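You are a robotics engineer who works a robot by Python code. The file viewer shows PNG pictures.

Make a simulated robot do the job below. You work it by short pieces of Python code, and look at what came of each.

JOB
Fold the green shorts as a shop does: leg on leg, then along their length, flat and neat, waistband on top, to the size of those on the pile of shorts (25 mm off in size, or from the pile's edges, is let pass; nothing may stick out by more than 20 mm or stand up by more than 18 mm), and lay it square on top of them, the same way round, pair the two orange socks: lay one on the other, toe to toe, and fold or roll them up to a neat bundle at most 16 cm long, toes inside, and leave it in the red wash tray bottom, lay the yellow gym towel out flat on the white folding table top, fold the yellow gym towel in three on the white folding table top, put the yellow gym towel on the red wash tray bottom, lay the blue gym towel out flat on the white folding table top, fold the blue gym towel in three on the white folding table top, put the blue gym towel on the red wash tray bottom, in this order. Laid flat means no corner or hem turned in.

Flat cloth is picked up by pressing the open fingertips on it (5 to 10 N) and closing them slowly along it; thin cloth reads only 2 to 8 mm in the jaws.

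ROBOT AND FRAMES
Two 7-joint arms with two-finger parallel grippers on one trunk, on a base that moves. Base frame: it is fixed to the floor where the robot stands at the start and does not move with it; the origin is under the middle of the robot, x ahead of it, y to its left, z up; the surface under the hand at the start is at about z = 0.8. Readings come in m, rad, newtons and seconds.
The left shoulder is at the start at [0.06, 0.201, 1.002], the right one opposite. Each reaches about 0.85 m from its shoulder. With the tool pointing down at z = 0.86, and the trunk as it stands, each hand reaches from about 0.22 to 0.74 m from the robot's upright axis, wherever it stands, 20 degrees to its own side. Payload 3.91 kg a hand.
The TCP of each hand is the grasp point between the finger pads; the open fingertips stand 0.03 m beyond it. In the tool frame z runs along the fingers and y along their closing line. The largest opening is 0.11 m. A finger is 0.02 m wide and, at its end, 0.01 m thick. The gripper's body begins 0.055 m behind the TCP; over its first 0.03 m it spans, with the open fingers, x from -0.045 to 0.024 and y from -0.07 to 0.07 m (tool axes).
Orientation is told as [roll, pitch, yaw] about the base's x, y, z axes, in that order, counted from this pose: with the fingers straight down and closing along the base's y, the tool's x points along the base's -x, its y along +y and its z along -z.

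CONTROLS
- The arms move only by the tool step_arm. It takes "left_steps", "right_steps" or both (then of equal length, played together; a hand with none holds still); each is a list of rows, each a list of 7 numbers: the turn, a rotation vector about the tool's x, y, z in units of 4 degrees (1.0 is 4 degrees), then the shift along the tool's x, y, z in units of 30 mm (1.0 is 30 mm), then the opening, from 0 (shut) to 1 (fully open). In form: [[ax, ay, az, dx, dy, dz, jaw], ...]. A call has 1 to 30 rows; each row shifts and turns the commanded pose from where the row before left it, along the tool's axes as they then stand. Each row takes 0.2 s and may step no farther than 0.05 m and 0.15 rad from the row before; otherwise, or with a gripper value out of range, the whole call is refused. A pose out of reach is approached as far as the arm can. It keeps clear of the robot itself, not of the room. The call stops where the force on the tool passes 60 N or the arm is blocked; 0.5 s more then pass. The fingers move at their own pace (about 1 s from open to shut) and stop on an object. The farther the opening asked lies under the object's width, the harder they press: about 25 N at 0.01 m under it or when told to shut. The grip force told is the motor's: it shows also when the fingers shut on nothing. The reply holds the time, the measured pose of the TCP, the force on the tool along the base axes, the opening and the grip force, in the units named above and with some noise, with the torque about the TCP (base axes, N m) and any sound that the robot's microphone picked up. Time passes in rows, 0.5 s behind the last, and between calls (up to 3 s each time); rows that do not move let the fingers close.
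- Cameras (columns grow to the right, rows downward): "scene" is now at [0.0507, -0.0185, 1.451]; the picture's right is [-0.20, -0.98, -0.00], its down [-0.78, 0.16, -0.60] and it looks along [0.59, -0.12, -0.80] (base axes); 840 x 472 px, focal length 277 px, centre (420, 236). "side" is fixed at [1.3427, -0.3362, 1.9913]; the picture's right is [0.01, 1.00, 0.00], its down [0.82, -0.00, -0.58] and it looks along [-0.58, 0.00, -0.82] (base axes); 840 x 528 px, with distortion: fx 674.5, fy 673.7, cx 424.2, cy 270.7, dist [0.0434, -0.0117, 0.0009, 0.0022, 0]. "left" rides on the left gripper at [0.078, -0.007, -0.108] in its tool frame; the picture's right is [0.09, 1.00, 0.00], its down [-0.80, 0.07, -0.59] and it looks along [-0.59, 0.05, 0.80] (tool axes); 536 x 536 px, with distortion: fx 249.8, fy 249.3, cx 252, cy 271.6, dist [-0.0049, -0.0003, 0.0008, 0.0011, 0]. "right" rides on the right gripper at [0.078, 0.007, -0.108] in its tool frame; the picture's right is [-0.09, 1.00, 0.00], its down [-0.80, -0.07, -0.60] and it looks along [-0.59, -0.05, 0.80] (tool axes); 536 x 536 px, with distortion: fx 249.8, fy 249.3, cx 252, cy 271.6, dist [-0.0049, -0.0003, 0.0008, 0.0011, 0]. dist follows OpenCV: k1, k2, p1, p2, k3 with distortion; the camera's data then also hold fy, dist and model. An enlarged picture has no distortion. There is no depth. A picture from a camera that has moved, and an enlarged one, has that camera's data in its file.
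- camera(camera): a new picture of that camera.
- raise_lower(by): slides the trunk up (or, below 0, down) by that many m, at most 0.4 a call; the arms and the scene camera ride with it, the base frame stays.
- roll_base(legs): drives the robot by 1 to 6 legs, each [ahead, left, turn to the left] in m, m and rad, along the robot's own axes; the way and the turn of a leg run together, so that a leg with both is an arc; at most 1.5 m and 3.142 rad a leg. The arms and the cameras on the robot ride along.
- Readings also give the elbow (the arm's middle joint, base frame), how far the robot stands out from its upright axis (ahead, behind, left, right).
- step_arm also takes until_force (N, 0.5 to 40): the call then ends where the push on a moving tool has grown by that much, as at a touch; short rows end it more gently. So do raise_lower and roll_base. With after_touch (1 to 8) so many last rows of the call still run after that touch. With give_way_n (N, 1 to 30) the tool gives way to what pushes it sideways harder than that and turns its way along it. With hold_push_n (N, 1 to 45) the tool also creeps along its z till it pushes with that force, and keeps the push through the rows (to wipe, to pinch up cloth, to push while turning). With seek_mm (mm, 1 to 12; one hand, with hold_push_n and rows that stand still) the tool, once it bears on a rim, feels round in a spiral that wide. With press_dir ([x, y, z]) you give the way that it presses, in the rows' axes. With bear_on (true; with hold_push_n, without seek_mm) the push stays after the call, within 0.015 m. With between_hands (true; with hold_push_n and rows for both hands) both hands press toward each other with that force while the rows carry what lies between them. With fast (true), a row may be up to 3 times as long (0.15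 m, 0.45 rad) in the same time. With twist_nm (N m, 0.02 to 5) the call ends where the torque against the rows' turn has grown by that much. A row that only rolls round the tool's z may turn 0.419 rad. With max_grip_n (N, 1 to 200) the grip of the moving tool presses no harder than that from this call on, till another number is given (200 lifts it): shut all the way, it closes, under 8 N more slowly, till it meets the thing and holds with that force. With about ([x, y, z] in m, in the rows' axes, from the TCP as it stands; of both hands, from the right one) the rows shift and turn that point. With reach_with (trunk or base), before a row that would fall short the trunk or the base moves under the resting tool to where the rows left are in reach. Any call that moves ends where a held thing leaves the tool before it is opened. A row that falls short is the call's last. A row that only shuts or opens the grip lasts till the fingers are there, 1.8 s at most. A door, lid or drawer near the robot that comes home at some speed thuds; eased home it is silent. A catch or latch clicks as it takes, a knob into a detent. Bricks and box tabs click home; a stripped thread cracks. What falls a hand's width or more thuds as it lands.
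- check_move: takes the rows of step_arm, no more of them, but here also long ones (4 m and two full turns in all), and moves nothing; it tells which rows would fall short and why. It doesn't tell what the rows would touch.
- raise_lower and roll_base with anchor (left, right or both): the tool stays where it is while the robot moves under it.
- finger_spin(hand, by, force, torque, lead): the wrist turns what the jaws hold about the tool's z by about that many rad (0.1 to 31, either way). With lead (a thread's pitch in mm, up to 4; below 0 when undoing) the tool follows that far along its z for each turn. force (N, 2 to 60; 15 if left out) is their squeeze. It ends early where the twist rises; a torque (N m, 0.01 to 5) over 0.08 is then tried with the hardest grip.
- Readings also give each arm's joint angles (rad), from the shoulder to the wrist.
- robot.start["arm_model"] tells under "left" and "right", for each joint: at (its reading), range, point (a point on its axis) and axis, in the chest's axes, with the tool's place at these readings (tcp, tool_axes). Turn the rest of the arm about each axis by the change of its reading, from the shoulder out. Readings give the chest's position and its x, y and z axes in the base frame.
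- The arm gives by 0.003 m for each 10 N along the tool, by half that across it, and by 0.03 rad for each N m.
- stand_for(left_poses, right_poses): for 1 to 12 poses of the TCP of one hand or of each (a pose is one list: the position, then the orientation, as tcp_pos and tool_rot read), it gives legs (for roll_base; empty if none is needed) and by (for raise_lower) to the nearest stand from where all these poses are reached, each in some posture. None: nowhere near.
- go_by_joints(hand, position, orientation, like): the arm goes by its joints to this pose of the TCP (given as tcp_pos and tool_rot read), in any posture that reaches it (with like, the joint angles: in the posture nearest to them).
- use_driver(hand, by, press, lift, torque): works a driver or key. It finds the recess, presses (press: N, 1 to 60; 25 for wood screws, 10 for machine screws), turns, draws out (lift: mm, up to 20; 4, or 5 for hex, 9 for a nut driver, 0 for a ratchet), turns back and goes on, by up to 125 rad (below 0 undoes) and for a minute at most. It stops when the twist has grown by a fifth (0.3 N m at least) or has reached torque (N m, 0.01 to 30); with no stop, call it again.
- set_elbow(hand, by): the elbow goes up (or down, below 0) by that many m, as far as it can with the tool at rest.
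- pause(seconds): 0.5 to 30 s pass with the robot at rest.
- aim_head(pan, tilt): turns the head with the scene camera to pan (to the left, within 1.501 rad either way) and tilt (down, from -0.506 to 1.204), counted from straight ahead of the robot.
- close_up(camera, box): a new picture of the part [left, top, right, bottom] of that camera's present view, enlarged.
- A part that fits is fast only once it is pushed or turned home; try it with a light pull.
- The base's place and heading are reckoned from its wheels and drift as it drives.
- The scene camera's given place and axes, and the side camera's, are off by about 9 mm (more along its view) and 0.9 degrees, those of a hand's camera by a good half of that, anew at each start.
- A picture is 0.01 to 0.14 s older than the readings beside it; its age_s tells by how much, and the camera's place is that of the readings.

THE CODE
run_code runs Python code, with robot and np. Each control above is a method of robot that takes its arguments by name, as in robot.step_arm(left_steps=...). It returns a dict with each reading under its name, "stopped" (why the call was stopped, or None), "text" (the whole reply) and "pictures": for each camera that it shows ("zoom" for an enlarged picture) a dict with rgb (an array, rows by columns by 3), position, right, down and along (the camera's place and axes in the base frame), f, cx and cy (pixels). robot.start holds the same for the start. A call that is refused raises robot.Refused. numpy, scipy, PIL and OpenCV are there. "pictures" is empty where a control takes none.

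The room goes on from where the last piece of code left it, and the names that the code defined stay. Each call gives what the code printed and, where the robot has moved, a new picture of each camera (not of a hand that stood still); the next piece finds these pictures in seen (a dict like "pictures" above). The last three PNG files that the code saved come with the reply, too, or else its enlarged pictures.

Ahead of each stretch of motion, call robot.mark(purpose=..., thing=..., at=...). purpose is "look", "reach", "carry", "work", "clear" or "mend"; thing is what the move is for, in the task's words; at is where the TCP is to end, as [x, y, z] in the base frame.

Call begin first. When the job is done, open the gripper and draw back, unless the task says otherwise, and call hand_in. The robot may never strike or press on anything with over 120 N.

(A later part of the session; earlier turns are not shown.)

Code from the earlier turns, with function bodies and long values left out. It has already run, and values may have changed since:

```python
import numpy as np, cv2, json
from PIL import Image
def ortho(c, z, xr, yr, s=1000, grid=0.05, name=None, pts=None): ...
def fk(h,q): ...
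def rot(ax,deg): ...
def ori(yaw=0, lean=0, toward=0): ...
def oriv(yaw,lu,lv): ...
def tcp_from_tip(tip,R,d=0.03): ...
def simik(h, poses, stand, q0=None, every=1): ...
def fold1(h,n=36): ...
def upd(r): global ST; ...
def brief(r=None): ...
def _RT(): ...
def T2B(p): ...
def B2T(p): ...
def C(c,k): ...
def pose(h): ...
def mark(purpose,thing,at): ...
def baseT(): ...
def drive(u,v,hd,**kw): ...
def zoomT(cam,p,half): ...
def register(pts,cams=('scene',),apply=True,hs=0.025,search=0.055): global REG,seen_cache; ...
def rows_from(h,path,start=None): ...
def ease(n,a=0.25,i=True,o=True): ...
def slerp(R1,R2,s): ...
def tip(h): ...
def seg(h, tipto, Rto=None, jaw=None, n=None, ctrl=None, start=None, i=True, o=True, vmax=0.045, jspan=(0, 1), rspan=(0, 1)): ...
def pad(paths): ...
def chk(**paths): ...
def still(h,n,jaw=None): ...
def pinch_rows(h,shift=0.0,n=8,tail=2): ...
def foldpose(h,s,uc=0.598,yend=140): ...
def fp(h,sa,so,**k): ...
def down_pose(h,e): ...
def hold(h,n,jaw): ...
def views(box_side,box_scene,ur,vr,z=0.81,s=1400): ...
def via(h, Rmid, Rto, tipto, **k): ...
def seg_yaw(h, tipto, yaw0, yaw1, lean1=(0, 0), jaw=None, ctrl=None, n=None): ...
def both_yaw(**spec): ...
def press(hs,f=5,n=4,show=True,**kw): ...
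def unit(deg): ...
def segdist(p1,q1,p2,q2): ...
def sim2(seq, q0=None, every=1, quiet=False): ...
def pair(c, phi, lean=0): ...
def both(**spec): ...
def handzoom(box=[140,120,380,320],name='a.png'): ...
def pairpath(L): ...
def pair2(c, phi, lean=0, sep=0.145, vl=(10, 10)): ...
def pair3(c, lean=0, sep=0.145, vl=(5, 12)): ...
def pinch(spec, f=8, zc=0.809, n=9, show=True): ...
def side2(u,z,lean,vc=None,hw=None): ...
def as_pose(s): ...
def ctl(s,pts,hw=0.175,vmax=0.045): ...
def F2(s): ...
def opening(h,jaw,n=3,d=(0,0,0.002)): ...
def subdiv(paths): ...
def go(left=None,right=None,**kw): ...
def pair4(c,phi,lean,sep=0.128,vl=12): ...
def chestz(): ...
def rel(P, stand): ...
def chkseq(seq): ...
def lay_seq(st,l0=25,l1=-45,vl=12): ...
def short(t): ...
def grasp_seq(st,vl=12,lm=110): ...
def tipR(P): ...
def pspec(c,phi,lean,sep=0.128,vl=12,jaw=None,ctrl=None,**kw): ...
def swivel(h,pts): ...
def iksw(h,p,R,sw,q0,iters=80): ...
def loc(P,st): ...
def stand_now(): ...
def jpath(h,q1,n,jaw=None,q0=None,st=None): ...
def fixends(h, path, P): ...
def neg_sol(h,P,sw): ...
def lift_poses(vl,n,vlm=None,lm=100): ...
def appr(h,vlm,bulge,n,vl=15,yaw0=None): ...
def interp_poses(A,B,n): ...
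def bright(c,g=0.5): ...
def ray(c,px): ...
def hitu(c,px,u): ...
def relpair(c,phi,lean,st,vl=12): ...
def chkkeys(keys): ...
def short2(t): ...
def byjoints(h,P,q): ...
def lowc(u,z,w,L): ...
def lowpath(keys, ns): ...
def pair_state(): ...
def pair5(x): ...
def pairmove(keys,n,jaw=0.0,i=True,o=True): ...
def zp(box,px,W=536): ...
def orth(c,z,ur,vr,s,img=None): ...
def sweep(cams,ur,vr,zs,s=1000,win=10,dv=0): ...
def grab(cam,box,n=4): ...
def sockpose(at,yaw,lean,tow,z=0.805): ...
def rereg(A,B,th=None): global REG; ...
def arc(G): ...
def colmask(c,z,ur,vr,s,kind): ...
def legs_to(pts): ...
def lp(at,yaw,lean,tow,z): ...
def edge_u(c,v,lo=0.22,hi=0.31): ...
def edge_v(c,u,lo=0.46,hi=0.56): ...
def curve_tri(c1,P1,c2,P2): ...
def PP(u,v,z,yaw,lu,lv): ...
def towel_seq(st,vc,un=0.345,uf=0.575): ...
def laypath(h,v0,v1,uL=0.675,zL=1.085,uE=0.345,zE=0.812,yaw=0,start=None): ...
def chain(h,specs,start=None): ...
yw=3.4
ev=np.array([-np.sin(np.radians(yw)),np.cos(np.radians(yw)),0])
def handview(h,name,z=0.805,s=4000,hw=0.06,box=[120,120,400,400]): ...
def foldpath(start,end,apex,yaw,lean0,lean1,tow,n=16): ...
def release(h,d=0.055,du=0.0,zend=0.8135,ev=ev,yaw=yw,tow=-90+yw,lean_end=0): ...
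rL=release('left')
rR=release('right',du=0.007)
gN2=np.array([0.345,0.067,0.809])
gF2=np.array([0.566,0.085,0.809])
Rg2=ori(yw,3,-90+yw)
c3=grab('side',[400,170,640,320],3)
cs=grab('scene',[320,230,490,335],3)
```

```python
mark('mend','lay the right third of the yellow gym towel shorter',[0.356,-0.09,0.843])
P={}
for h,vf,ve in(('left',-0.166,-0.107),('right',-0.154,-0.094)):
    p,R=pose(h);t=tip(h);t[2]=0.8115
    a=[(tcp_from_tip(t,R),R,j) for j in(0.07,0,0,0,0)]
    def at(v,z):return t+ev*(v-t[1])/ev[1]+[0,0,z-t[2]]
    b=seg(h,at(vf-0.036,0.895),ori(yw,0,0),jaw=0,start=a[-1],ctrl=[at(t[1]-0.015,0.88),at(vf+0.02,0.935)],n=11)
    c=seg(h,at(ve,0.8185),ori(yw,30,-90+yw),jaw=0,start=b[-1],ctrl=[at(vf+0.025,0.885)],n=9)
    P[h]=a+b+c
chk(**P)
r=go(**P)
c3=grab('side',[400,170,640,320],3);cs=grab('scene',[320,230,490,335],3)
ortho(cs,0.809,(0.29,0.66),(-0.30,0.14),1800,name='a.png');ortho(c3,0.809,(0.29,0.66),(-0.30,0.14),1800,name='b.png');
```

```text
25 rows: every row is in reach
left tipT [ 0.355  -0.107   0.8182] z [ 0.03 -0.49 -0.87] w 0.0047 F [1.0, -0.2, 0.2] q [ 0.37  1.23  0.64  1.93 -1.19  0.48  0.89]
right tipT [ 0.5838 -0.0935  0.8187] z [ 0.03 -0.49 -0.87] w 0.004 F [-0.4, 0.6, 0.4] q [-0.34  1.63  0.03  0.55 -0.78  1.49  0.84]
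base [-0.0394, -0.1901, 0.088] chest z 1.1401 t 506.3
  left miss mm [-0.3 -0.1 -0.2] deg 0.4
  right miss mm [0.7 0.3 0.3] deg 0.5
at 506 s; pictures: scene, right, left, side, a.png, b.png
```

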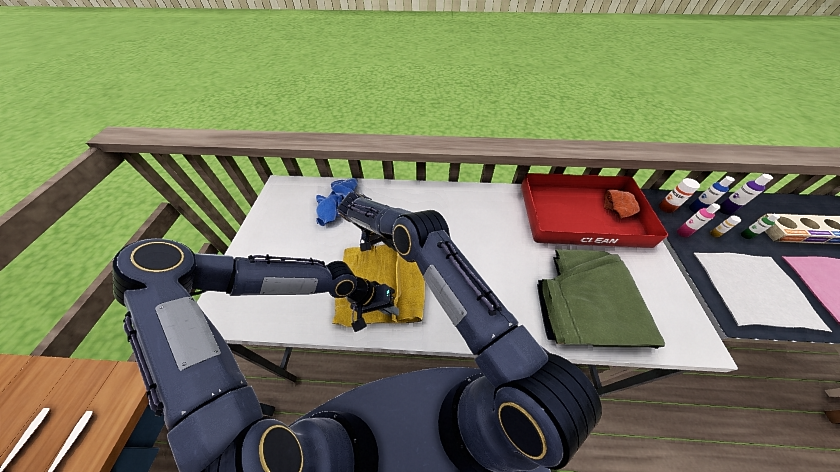

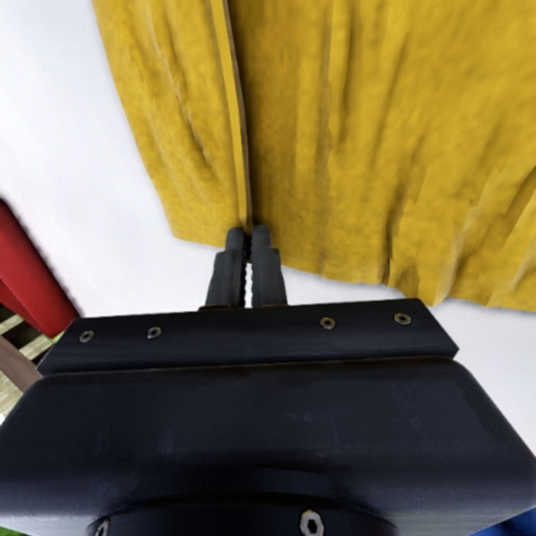

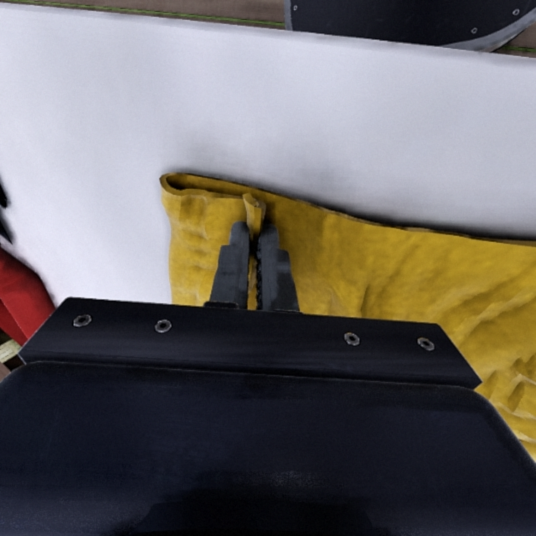

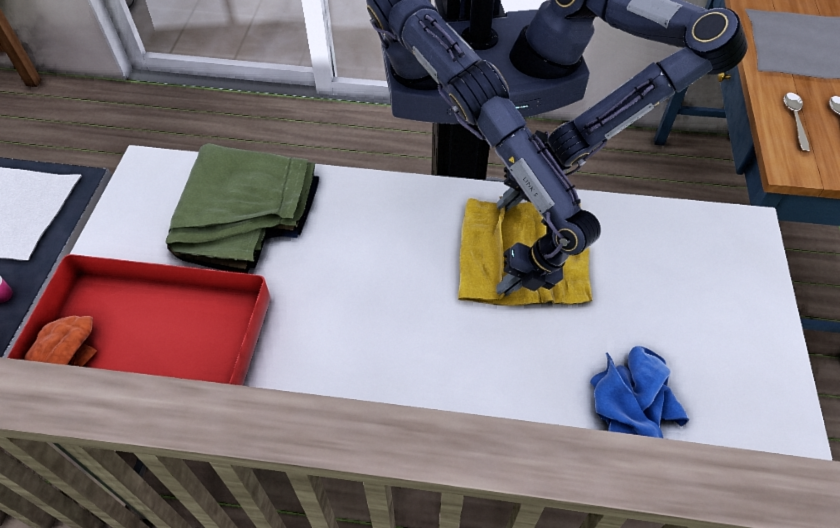

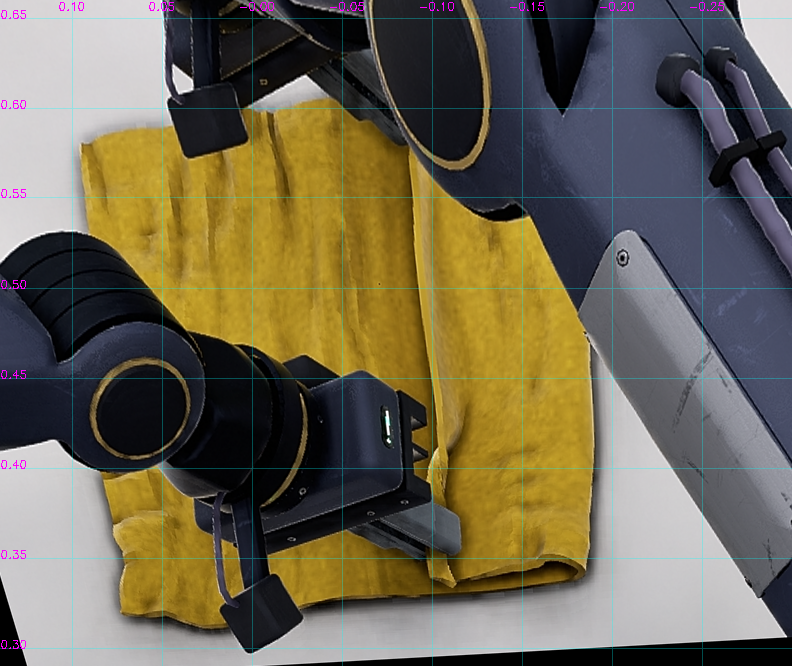

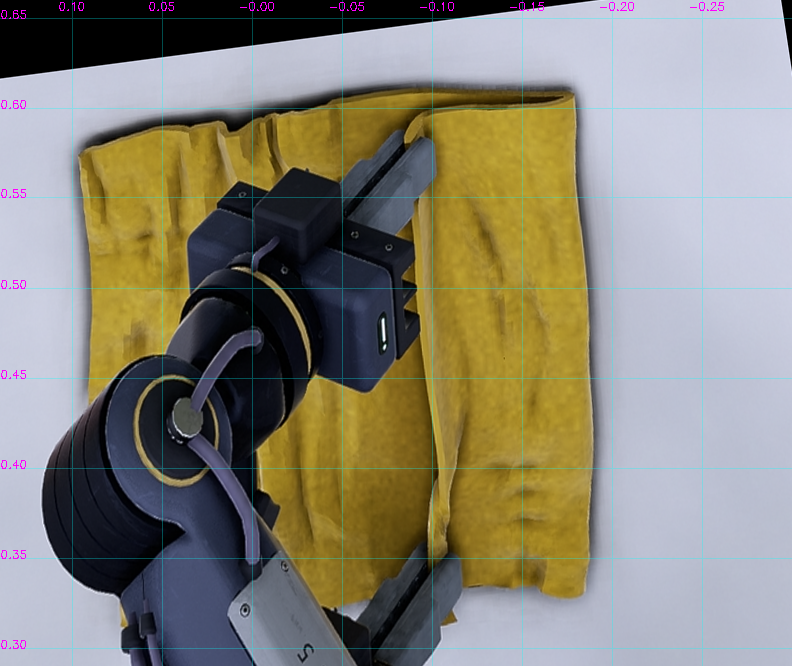

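```python
def release2(h,start,dirv,yaw,zs=(0.820,0.8165),d=0.042,w1=0.05):
    # start: (tcp,R,jaw) holding the hem with a lean toward the fold; dirv: way the flap points
    p,R,_=start;t=p+R[:,2]*0.03;sg=np.sign(R[:,1]@dirv)
    tow=np.degrees(np.arctan2(-dirv[1],-dirv[0]));L0=np.degrees(np.arcsin(R[:,2]@(-dirv)))
    f=t-sg*R[:,1]*0.0025;out=[]
    ws=[0.014,0.026,0.038,w1,w1,w1];wl=[0.005,0.010,0.020,0.032,0.044,w1];Ls=np.array([1,0.75,0.45,0.2,0.05,0])*L0
    for k,(w,w2,L) in enumerate(zip(ws,wl,Ls)):
        Q=ori(yaw,L,tow);ff=f+dirv*0.001*k;ff[2]=f[2]+(zs[0]-f[2])*k/5
        out.append((tcp_from_tip(ff+sg*Q[:,1]*w2/2,Q),Q,w/0.11))
    for k in range(1,5):
        g=ff+dirv*d*k/4;g[2]=zs[0]+(zs[1]-zs[0])*min(1,k/3)
        out.append((tcp_from_tip(g+sg*Q[:,1]*w1/2,Q),Q,w1/0.11))
    return out
mark('work','fold the yellow gym towel in three: right third',[0.352,-0.01,0.846])
P={}
for h in('left','right'):
    t=tip(h);p,R=pose(h);e=t+ev*0.026;e[2]=0.818
    a=seg(h,e,R,jaw=0,ctrl=[t+ev*0.004+[0,0,0.025],e+[0,0,0.018]],n=5)
    P[h]=a+release2(h,a[-1],ev,yw)
chk(**P)
r=go(**P)
c3=grab('side',[400,170,640,320],3);cs=grab('scene',[320,230,490,335],3)
ortho(cs,0.809,(0.29,0.66),(-0.30,0.14),1800,name='a.png');ortho(c3,0.809,(0.29,0.66),(-0.30,0.14),1800,name='b.png');
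```

```text
15 rows: every row is in reach
left tipT [ 0.3492 -0.0108  0.8163] z [ 0. -0. -1.] w 0.0497 F [0.4, -0.4, 0.1] q [ 0.1   1.06  0.41  1.96 -1.33  0.72  1.18]
right tipT [0.5781 0.0015 0.8169] z [-0. -0. -1.] w 0.0497 F [-0.2, 0.0, 0.7] q [-0.25  1.52  0.24  0.7  -0.65  1.13  0.83]
base [-0.0393, -0.1901, 0.088] chest z 1.1408 t 510.0
  left miss mm [-0.1  0.6 -0.2] deg 0.3
  right miss mm [ 0.1 -0.6  0.4] deg 0.4
at 510 s; pictures: scene, right, left, side, a.png, b.png
```

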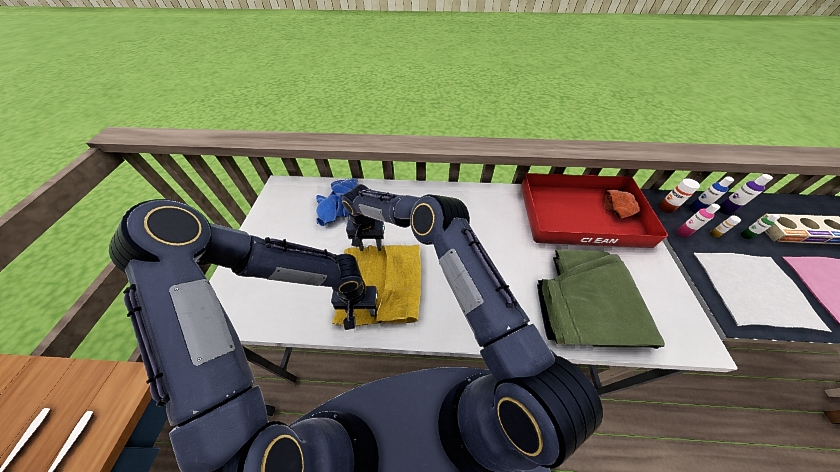

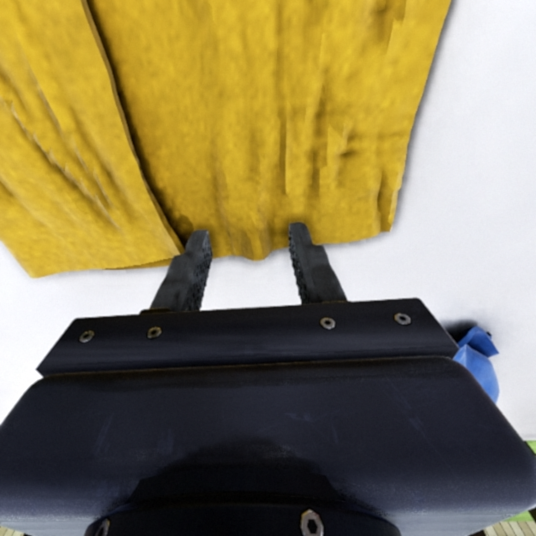

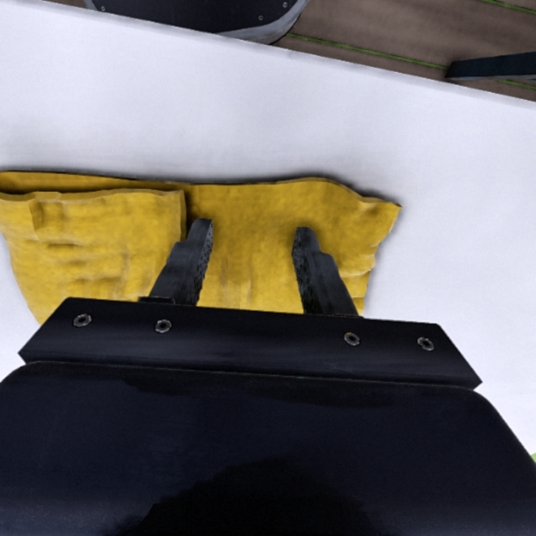

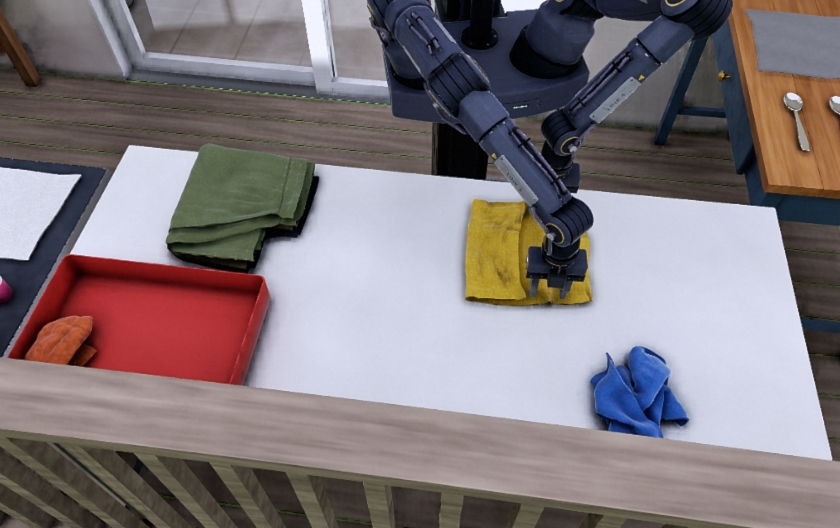

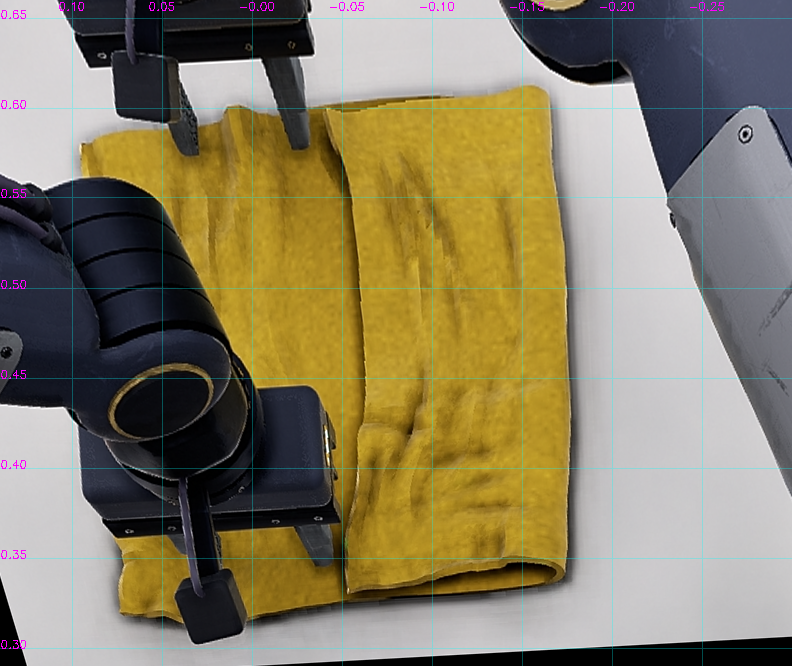

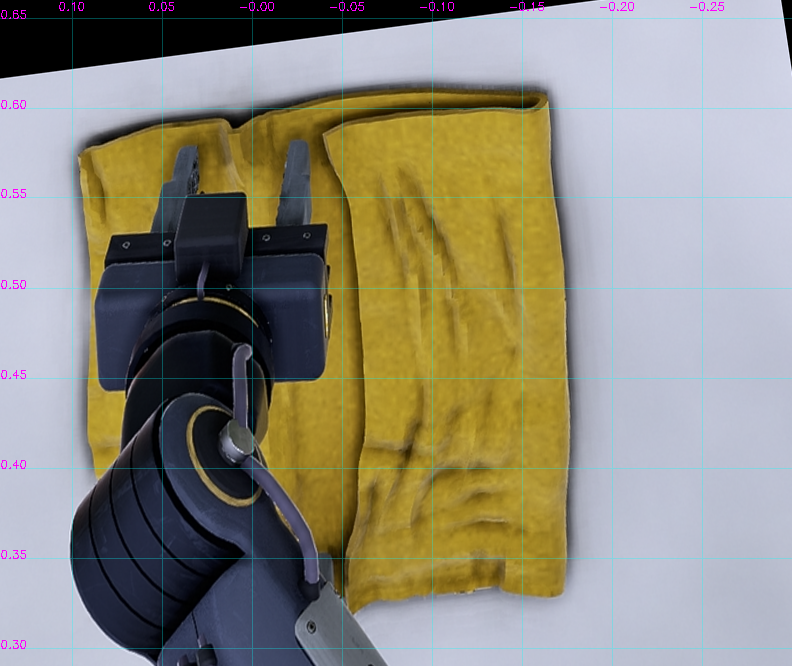

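```python
gN2=np.array([0.342,0.073,0.809]);gF2=np.array([0.560,0.093,0.809])
Rg2=ori(yw,3,-90+yw)
for lu in(4,7,10):
    RgF=oriv(yw,lu,-3)
    tl=gN2-ev*0.014+[0,0,0.012];tr=gF2-ev*0.014+[0,0,0.012]
    aL=seg('left',tl,Rg2,jaw=0.036/0.11,ctrl=[tl+[0,-0.02,0.025]],n=6);aR=seg('right',tr,RgF,jaw=0.036/0.11,ctrl=[tr+[0,-0.02,0.025]],n=6)
    dn=lambda a:[(a[-1][0]-[0,0,0.02],a[-1][1],0.3)]
    print(lu);chk(left=aL+dn(aL),right=aR+dn(aR))
```

```text
4
7 rows: every row is in reach
7
7 rows: every row is in reach
10
7 rows: every row is in reach
at 510 s; pictures: scene, side
```

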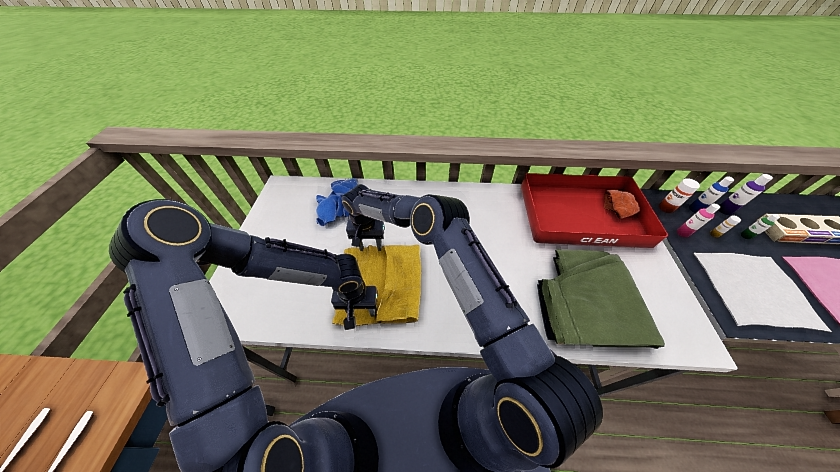

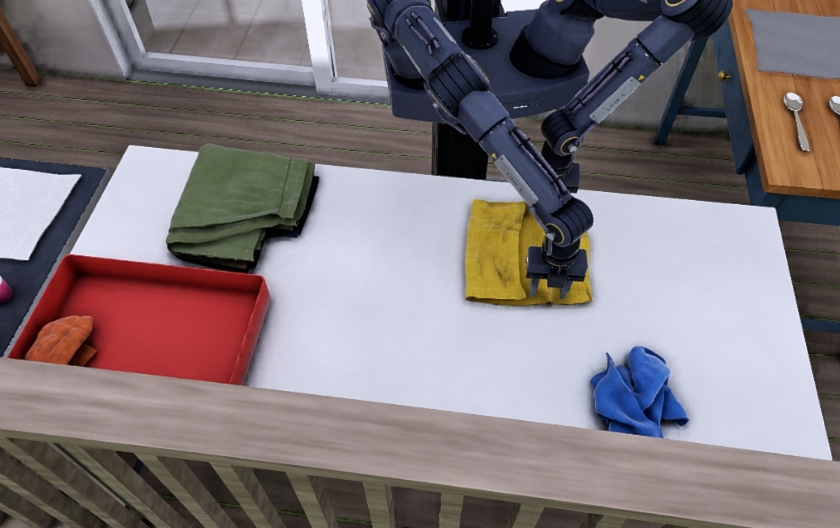

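```python
RgF=oriv(yw,6,-3)
mark('reach','left corners of the yellow gym towel',tl+[0,0,0.03])
aL=seg('left',tl,Rg2,jaw=0.036/0.11,ctrl=[tl+[0,-0.02,0.025]],n=6);aR=seg('right',tr,RgF,jaw=0.036/0.11,ctrl=[tr+[0,-0.02,0.025]],n=6)
r=go(left=aL,right=aR)
handview('left','a.png');handview('right','b.png');
```

```text
left tipT [0.3429 0.059  0.8214] z [ 0.   -0.05 -1.  ] w 0.0367 F [0.8, -0.3, 0.3] q [ 0.33  0.97  0.43  1.97 -1.28  0.68  0.91]
right tipT [0.5609 0.0794 0.8209] z [ 0.11 -0.05 -0.99] w 0.0367 F [-0.2, -0.1, 0.4] q [-0.45  1.71  0.2   0.36 -0.67  1.25  0.9 ]
base [-0.0393, -0.1901, 0.088] chest z 1.1414 t 511.6
  left miss mm [ 0.1 -0.   0.4] deg 0.3
  right miss mm [-0.   0.5 -0.1] deg 0.2
at 512 s; pictures: scene, right, left, side, a.png, b.png
```

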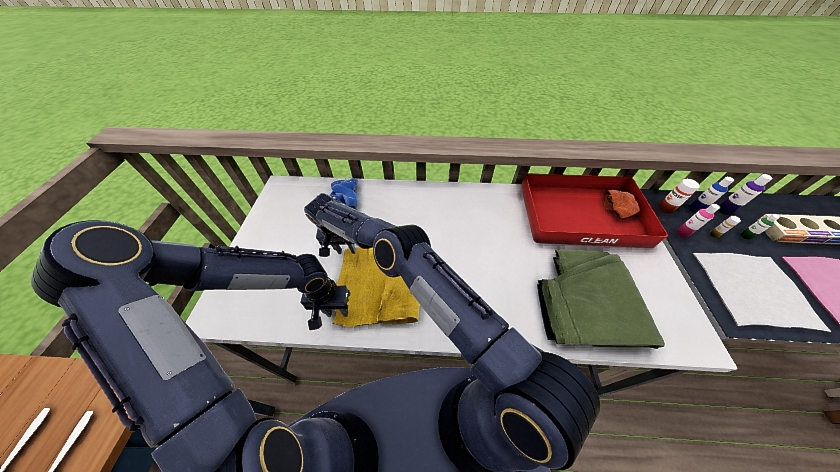

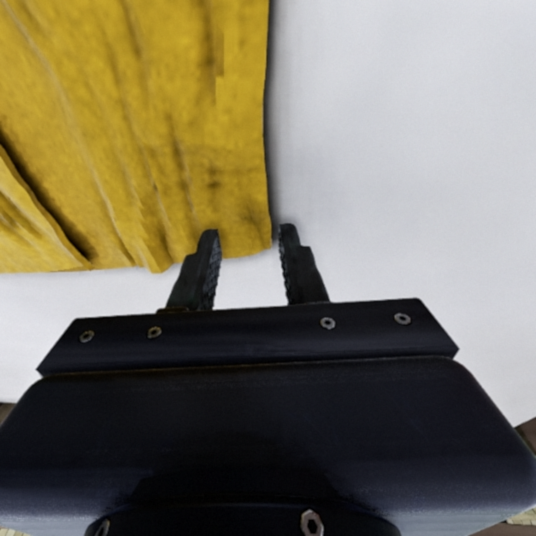

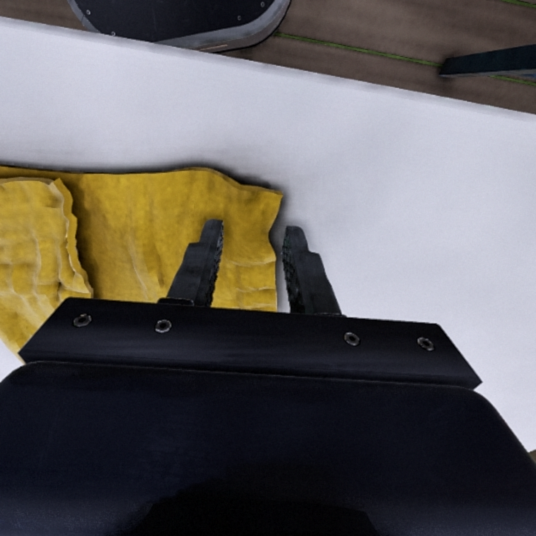

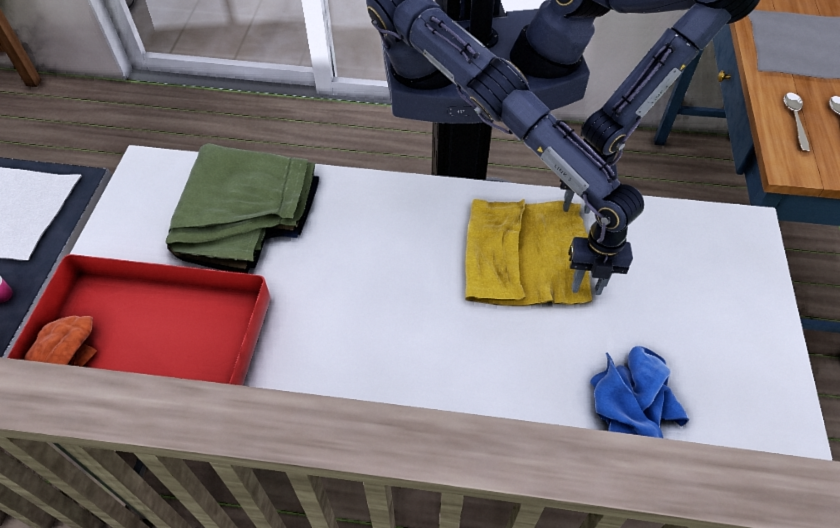

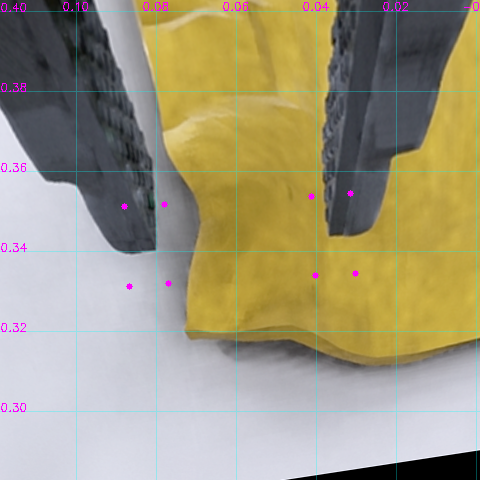

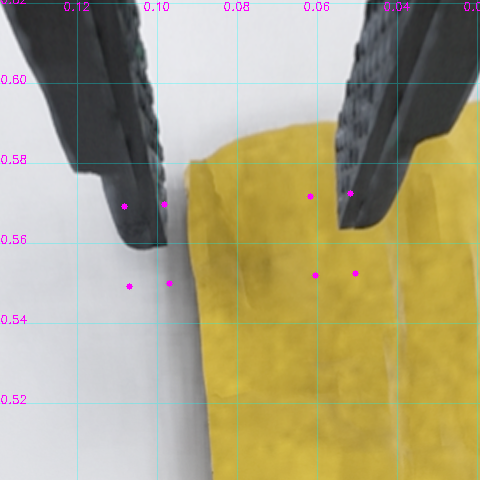

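```python
mark('reach','left corners of the yellow gym towel',[0.341,0.043,0.833])
r=pinch({'left':dict(at=(0.341,0.056),R=Rg2,w=0.036,shift=-0.014,ctrl=[],z=0.808),'right':dict(at=(0.562,0.0765),R=RgF,w=0.036,shift=-0.014,ctrl=[],z=0.808)},f=7,n=9)
c1=grab('right',[180,170,320,310],2);c2=grab('left',[180,170,320,310],2)
Image.fromarray(bright(c1,0.6)).save('a.png');Image.fromarray(bright(c2,0.6)).save('b.png')
c3=grab('side',[400,170,640,320],3);ortho(c3,0.809,(0.29,0.66),(-0.30,0.14),1800,name='c.png');
```

```text
pressed [('left', array([0.3418, 0.056 , 0.8021]), [0.6, 0.4, 7.2]), ('right', array([0.5629, 0.0761, 0.8024]), [-0.8, -0.2, 7.0])]
left tipT [0.343  0.0422 0.8029] z [ 0.01 -0.05 -1.  ] w 0.0068 F [0.5, 1.2, 6.9] q [ 0.27  1.03  0.38  1.97 -1.35  0.64  1.02]
right tipT [0.5635 0.0633 0.8032] z [ 0.11 -0.05 -0.99] w 0.0047 F [-0.3, 1.7, 6.6] q [-0.41  1.68  0.18  0.48 -0.67  1.17  0.91]
base [-0.0394, -0.1901, 0.088] chest z 1.1414 t 517.1
grip [12.7, 25.3]
at 517 s; pictures: scene, right, left, side, a.png, b.png, c.png
```

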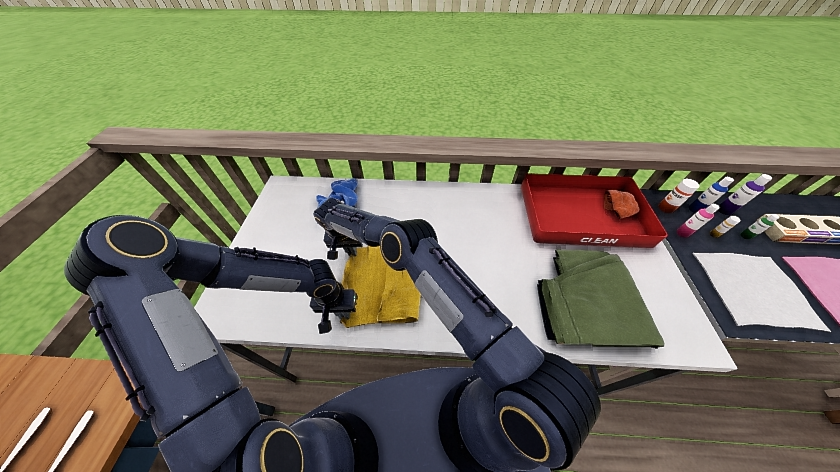

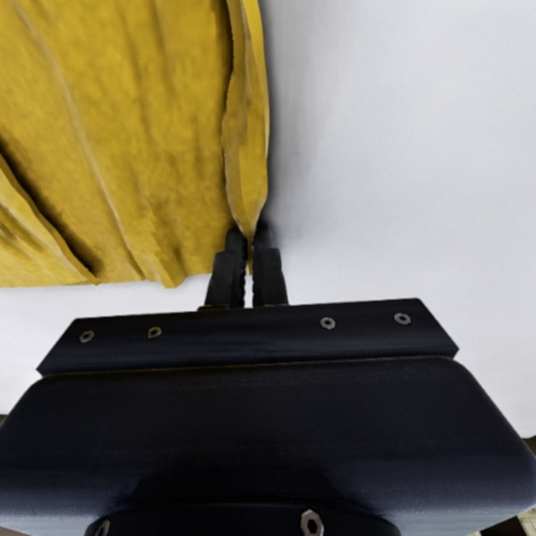

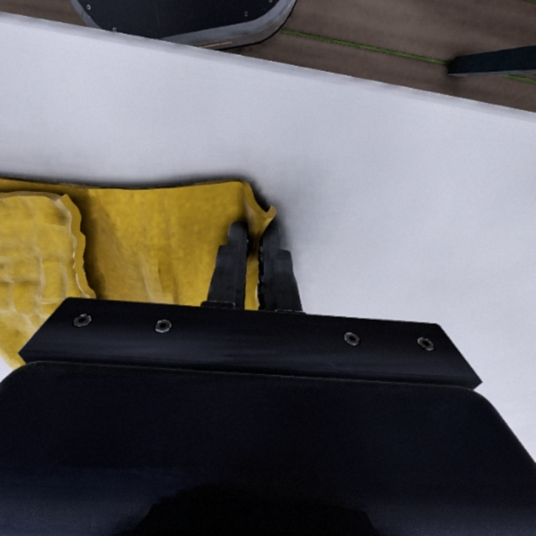

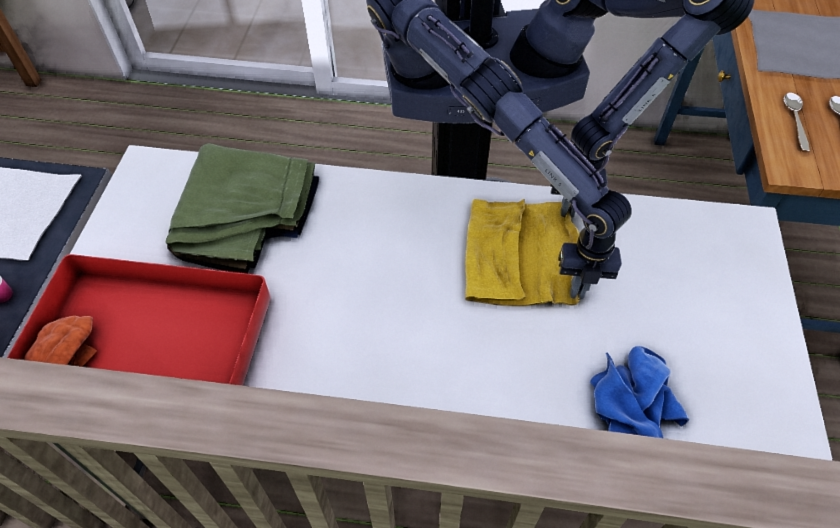

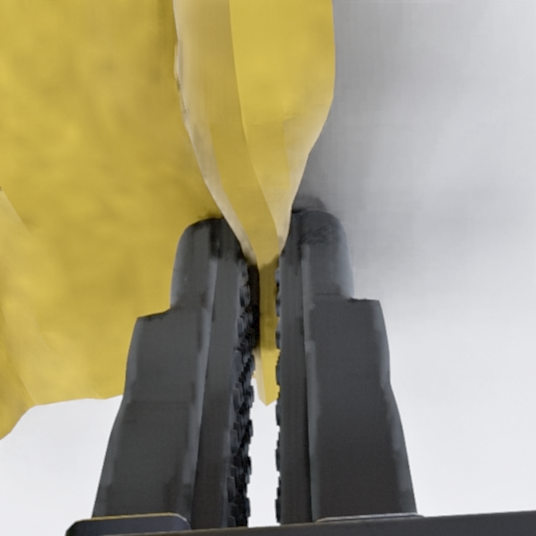

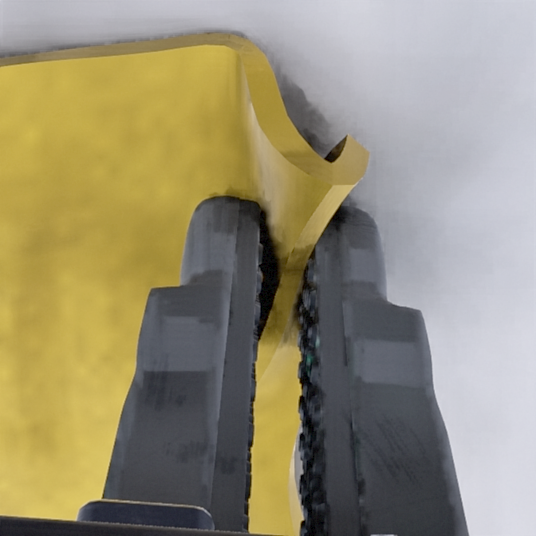

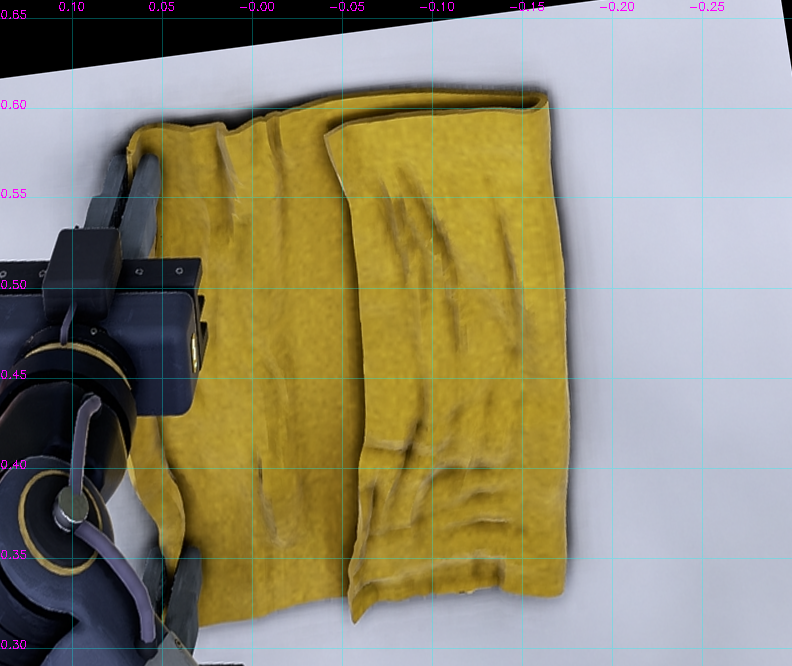

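```python
tL,tR=tip('left'),tip('right')
eL=np.array([0.358,-0.137,0.826]);eR=np.array([0.583,-0.125,0.826])
mark('work','fold the yellow gym towel in three: left third',eL+[0,-0.015,0.026])
fL=foldpath(tL,eL,0.080,yw,-3,30,90+yw,n=17);fR=foldpath(tR,eR,0.080,yw,-3,30,90+yw,n=17)
fR=[(tcp_from_tip(p+Q[:,2]*0.03,rot([0,-1,0],6*(1-(i+1)/17))@Q),rot([0,-1,0],6*(1-(i+1)/17))@Q,j) for i,(p,Q,j) in enumerate(fR)]
print(np.round(fR[0][1][:,2],2))
hl=[(*pose('left'),0.0)]*2;hr=[(*pose('right'),0.0)]*2
chk(left=hl+fL+release2('left',fL[-1],-ev,yw,zs=(0.829,0.825)),right=hr+fR+release2('right',fR[-1],-ev,yw,zs=(0.829,0.825)))
```

```text
[ 0.1  -0.05 -0.99]
29 rows: every row is in reach
at 517 s; pictures: scene, side
```

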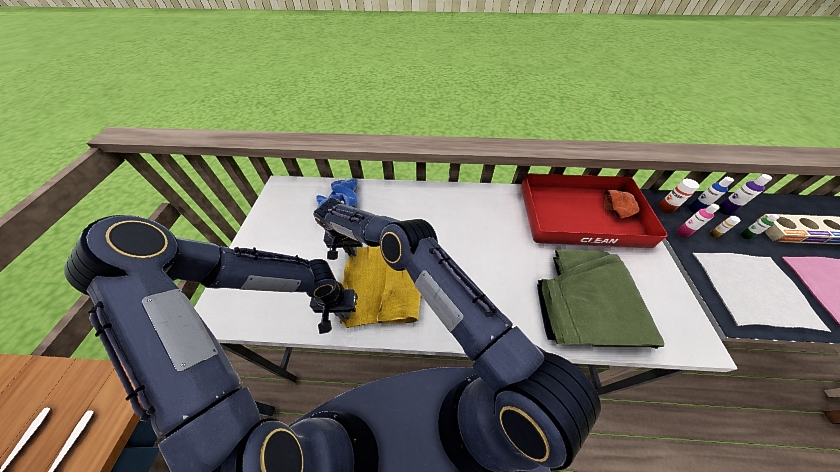

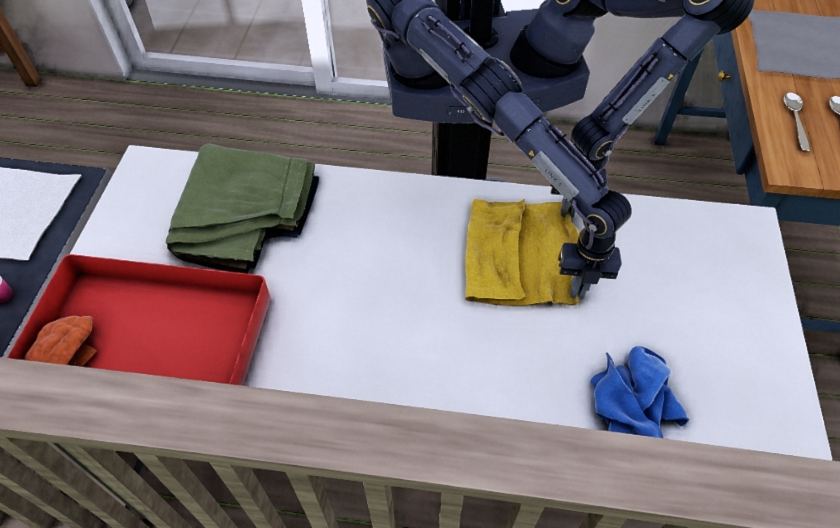

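```python
r=go(left=hl+fL,right=hr+fR)
c3=grab('side',[400,170,640,320],3);cs=grab('scene',[320,230,490,335],3)
ortho(cs,0.812,(0.29,0.66),(-0.30,0.14),1800,name='a.png');ortho(c3,0.812,(0.29,0.66),(-0.30,0.14),1800,name='b.png');
```

```text
left tipT [ 0.3578 -0.1383  0.8239] z [-0.03  0.5  -0.87] w 0.0065 F [0.3, -0.1, 0.2] q [-0.53  1.4   0.37  1.52 -1.13  1.29  1.44]
right tipT [ 0.5831 -0.1265  0.8232] z [-0.02  0.5  -0.87] w 0.0043 F [0.0, -0.2, 0.3] q [ 0.38  1.22  0.5   1.32 -0.51  0.64  0.39]
base [-0.0393, -0.1901, 0.088] chest z 1.1401 t 521.8
  left miss mm [-0.2 -1.2 -2.1] deg 0.3
  right miss mm [-0.1 -1.5 -2.8] deg 0.4
at 522 s; pictures: scene, right, left, side, a.png, b.png
```

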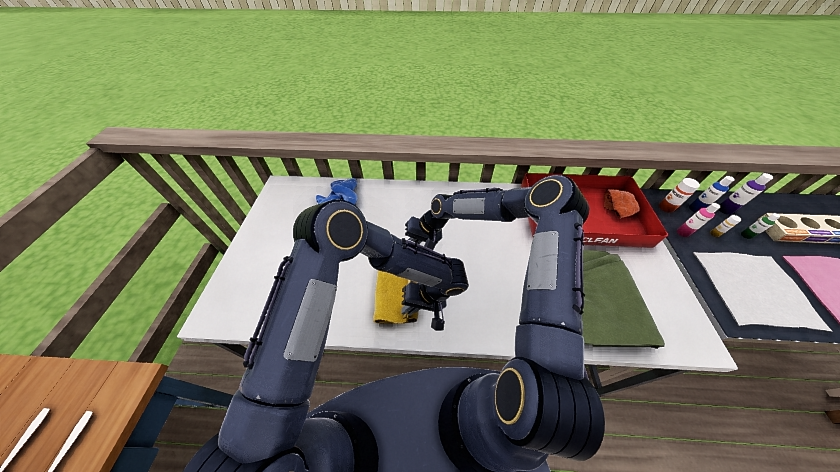

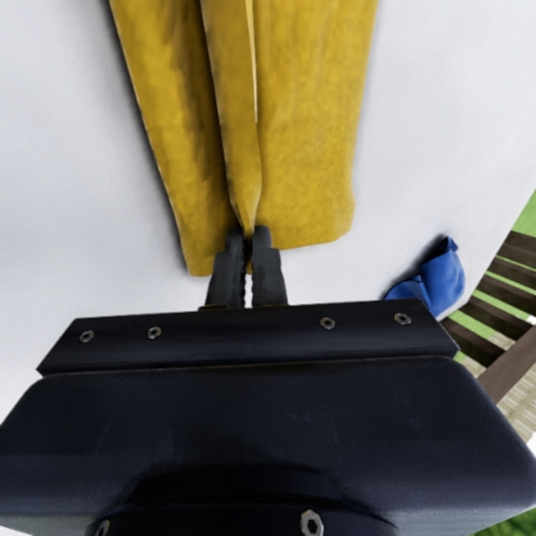

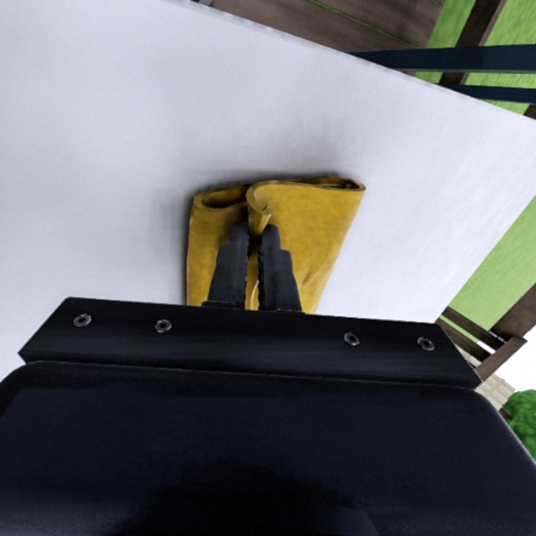

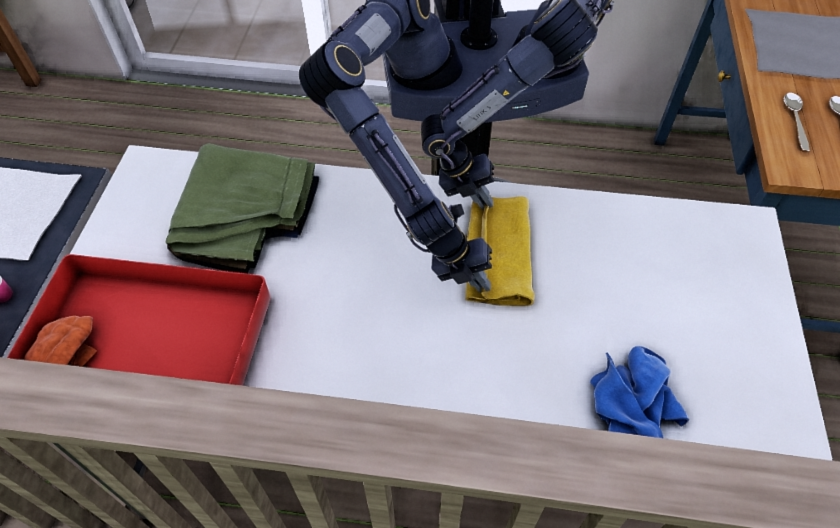

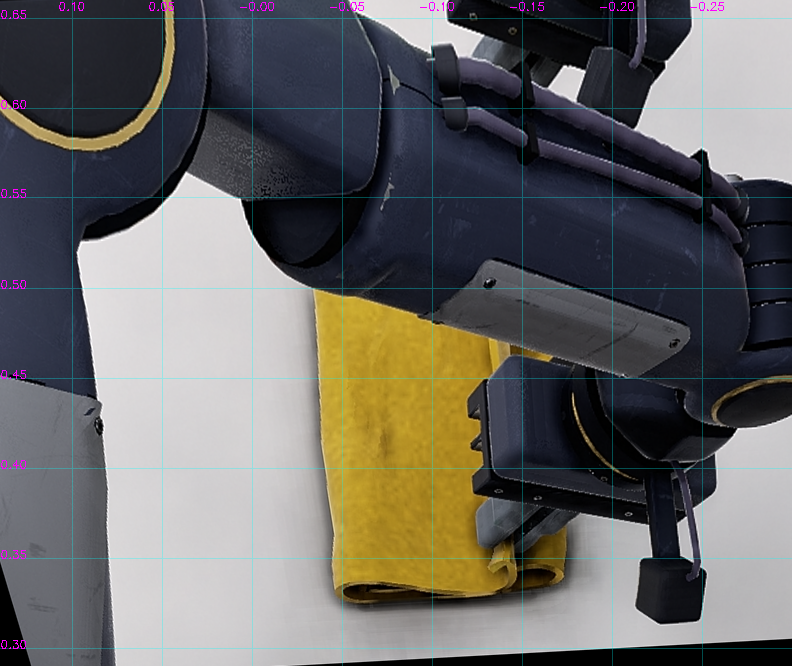

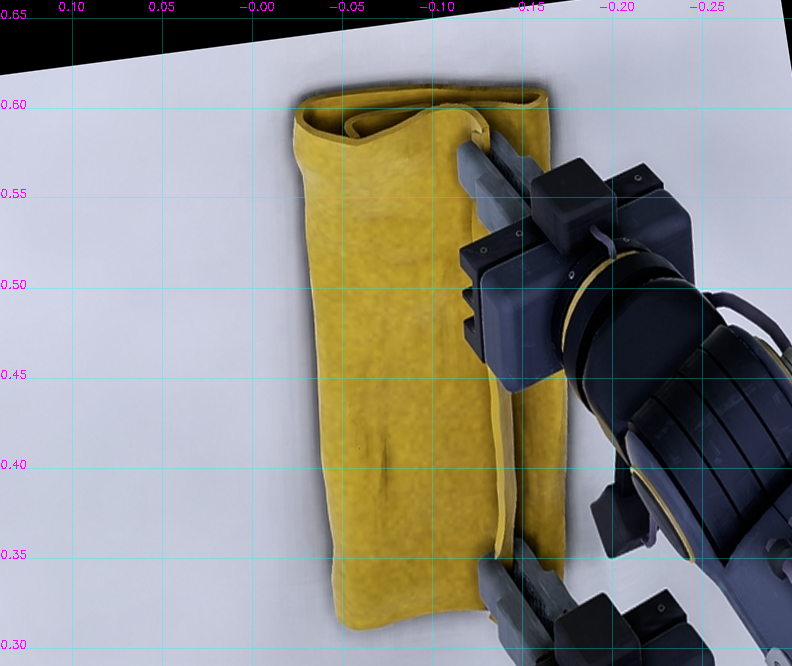

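```python
ca=grab('side',[460,275,540,325],4);Image.fromarray(bright(ca,0.7)).save('a.png')
cb=grab('scene',[368,305,424,335],4);Image.fromarray(bright(cb,0.7)).save('b.png')
cc=grab('left',[180,130,380,330],3);Image.fromarray(bright(cc,0.6)).save('c.png')
```

```text
at 522 s; pictures: a.png, b.png, c.png
```

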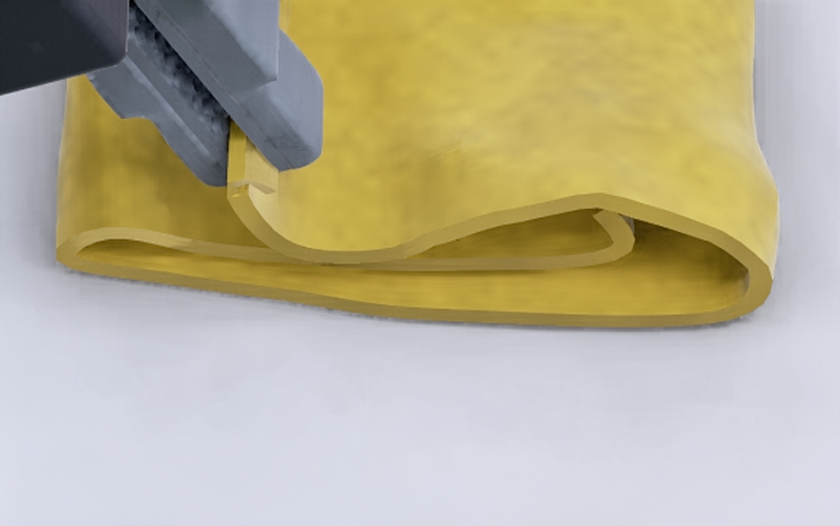

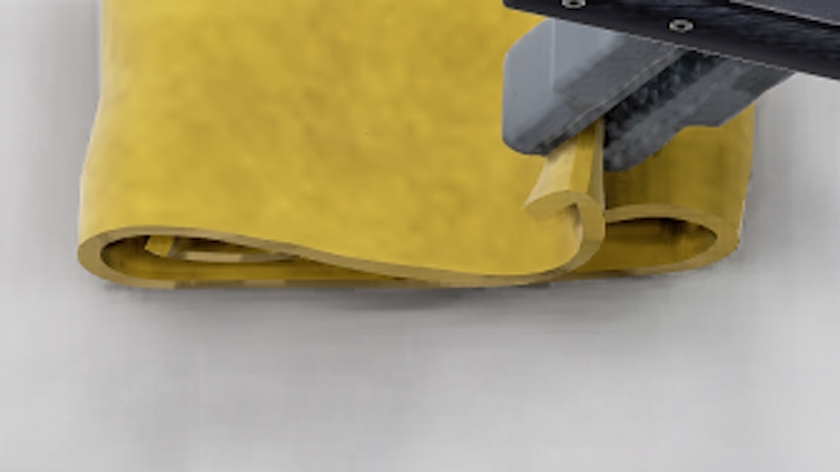

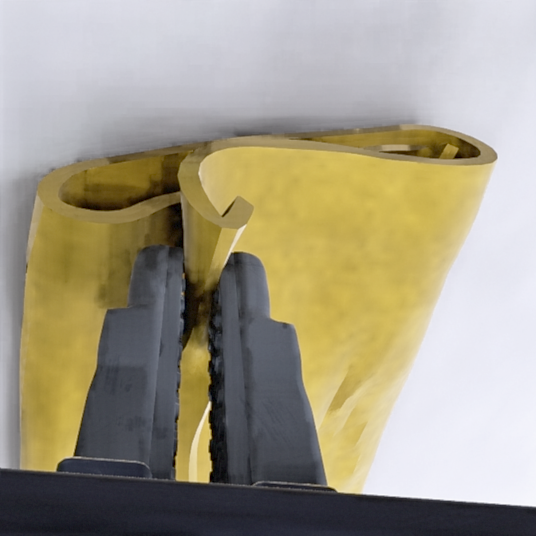

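```python
mark('clear','yellow gym towel',[0.362,-0.21,0.855])
P={h:release2(h,(*pose(h),0.0),-ev,yw,zs=(0.829,0.825)) for h in('left','right')}
r=go(**P)
c3=grab('side',[400,170,640,320],3);cs=grab('scene',[320,230,490,335],3)
ortho(cs,0.812,(0.29,0.66),(-0.30,0.14),1800,name='a.png');ortho(c3,0.812,(0.29,0.66),(-0.30,0.14),1800,name='b.png');
ca=grab('side',[460,275,540,325],4);Image.fromarray(bright(ca,0.7)).save('c.png')
```

```text
left tipT [ 0.3621 -0.2067  0.8254] z [-0.01  0.   -1.  ] w 0.0504 F [0.6, -0.2, -0.1] q [-0.33  1.31  0.53  1.67 -1.19  0.89  1.42]
right tipT [ 0.5868 -0.1966  0.8245] z [-0.01  0.   -1.  ] w 0.05 F [-0.1, 0.3, 0.4] q [ 0.08  1.14  0.17  1.28 -0.68  0.86  0.69]
base [-0.0393, -0.1901, 0.088] chest z 1.1405 t 524.6
  left miss mm [0.4 1.2 0.4] deg 0.3
  right miss mm [-0.2 -0.4 -0.5] deg 0.4
at 525 s; pictures: scene, right, left, side, a.png, b.png, c.png
```

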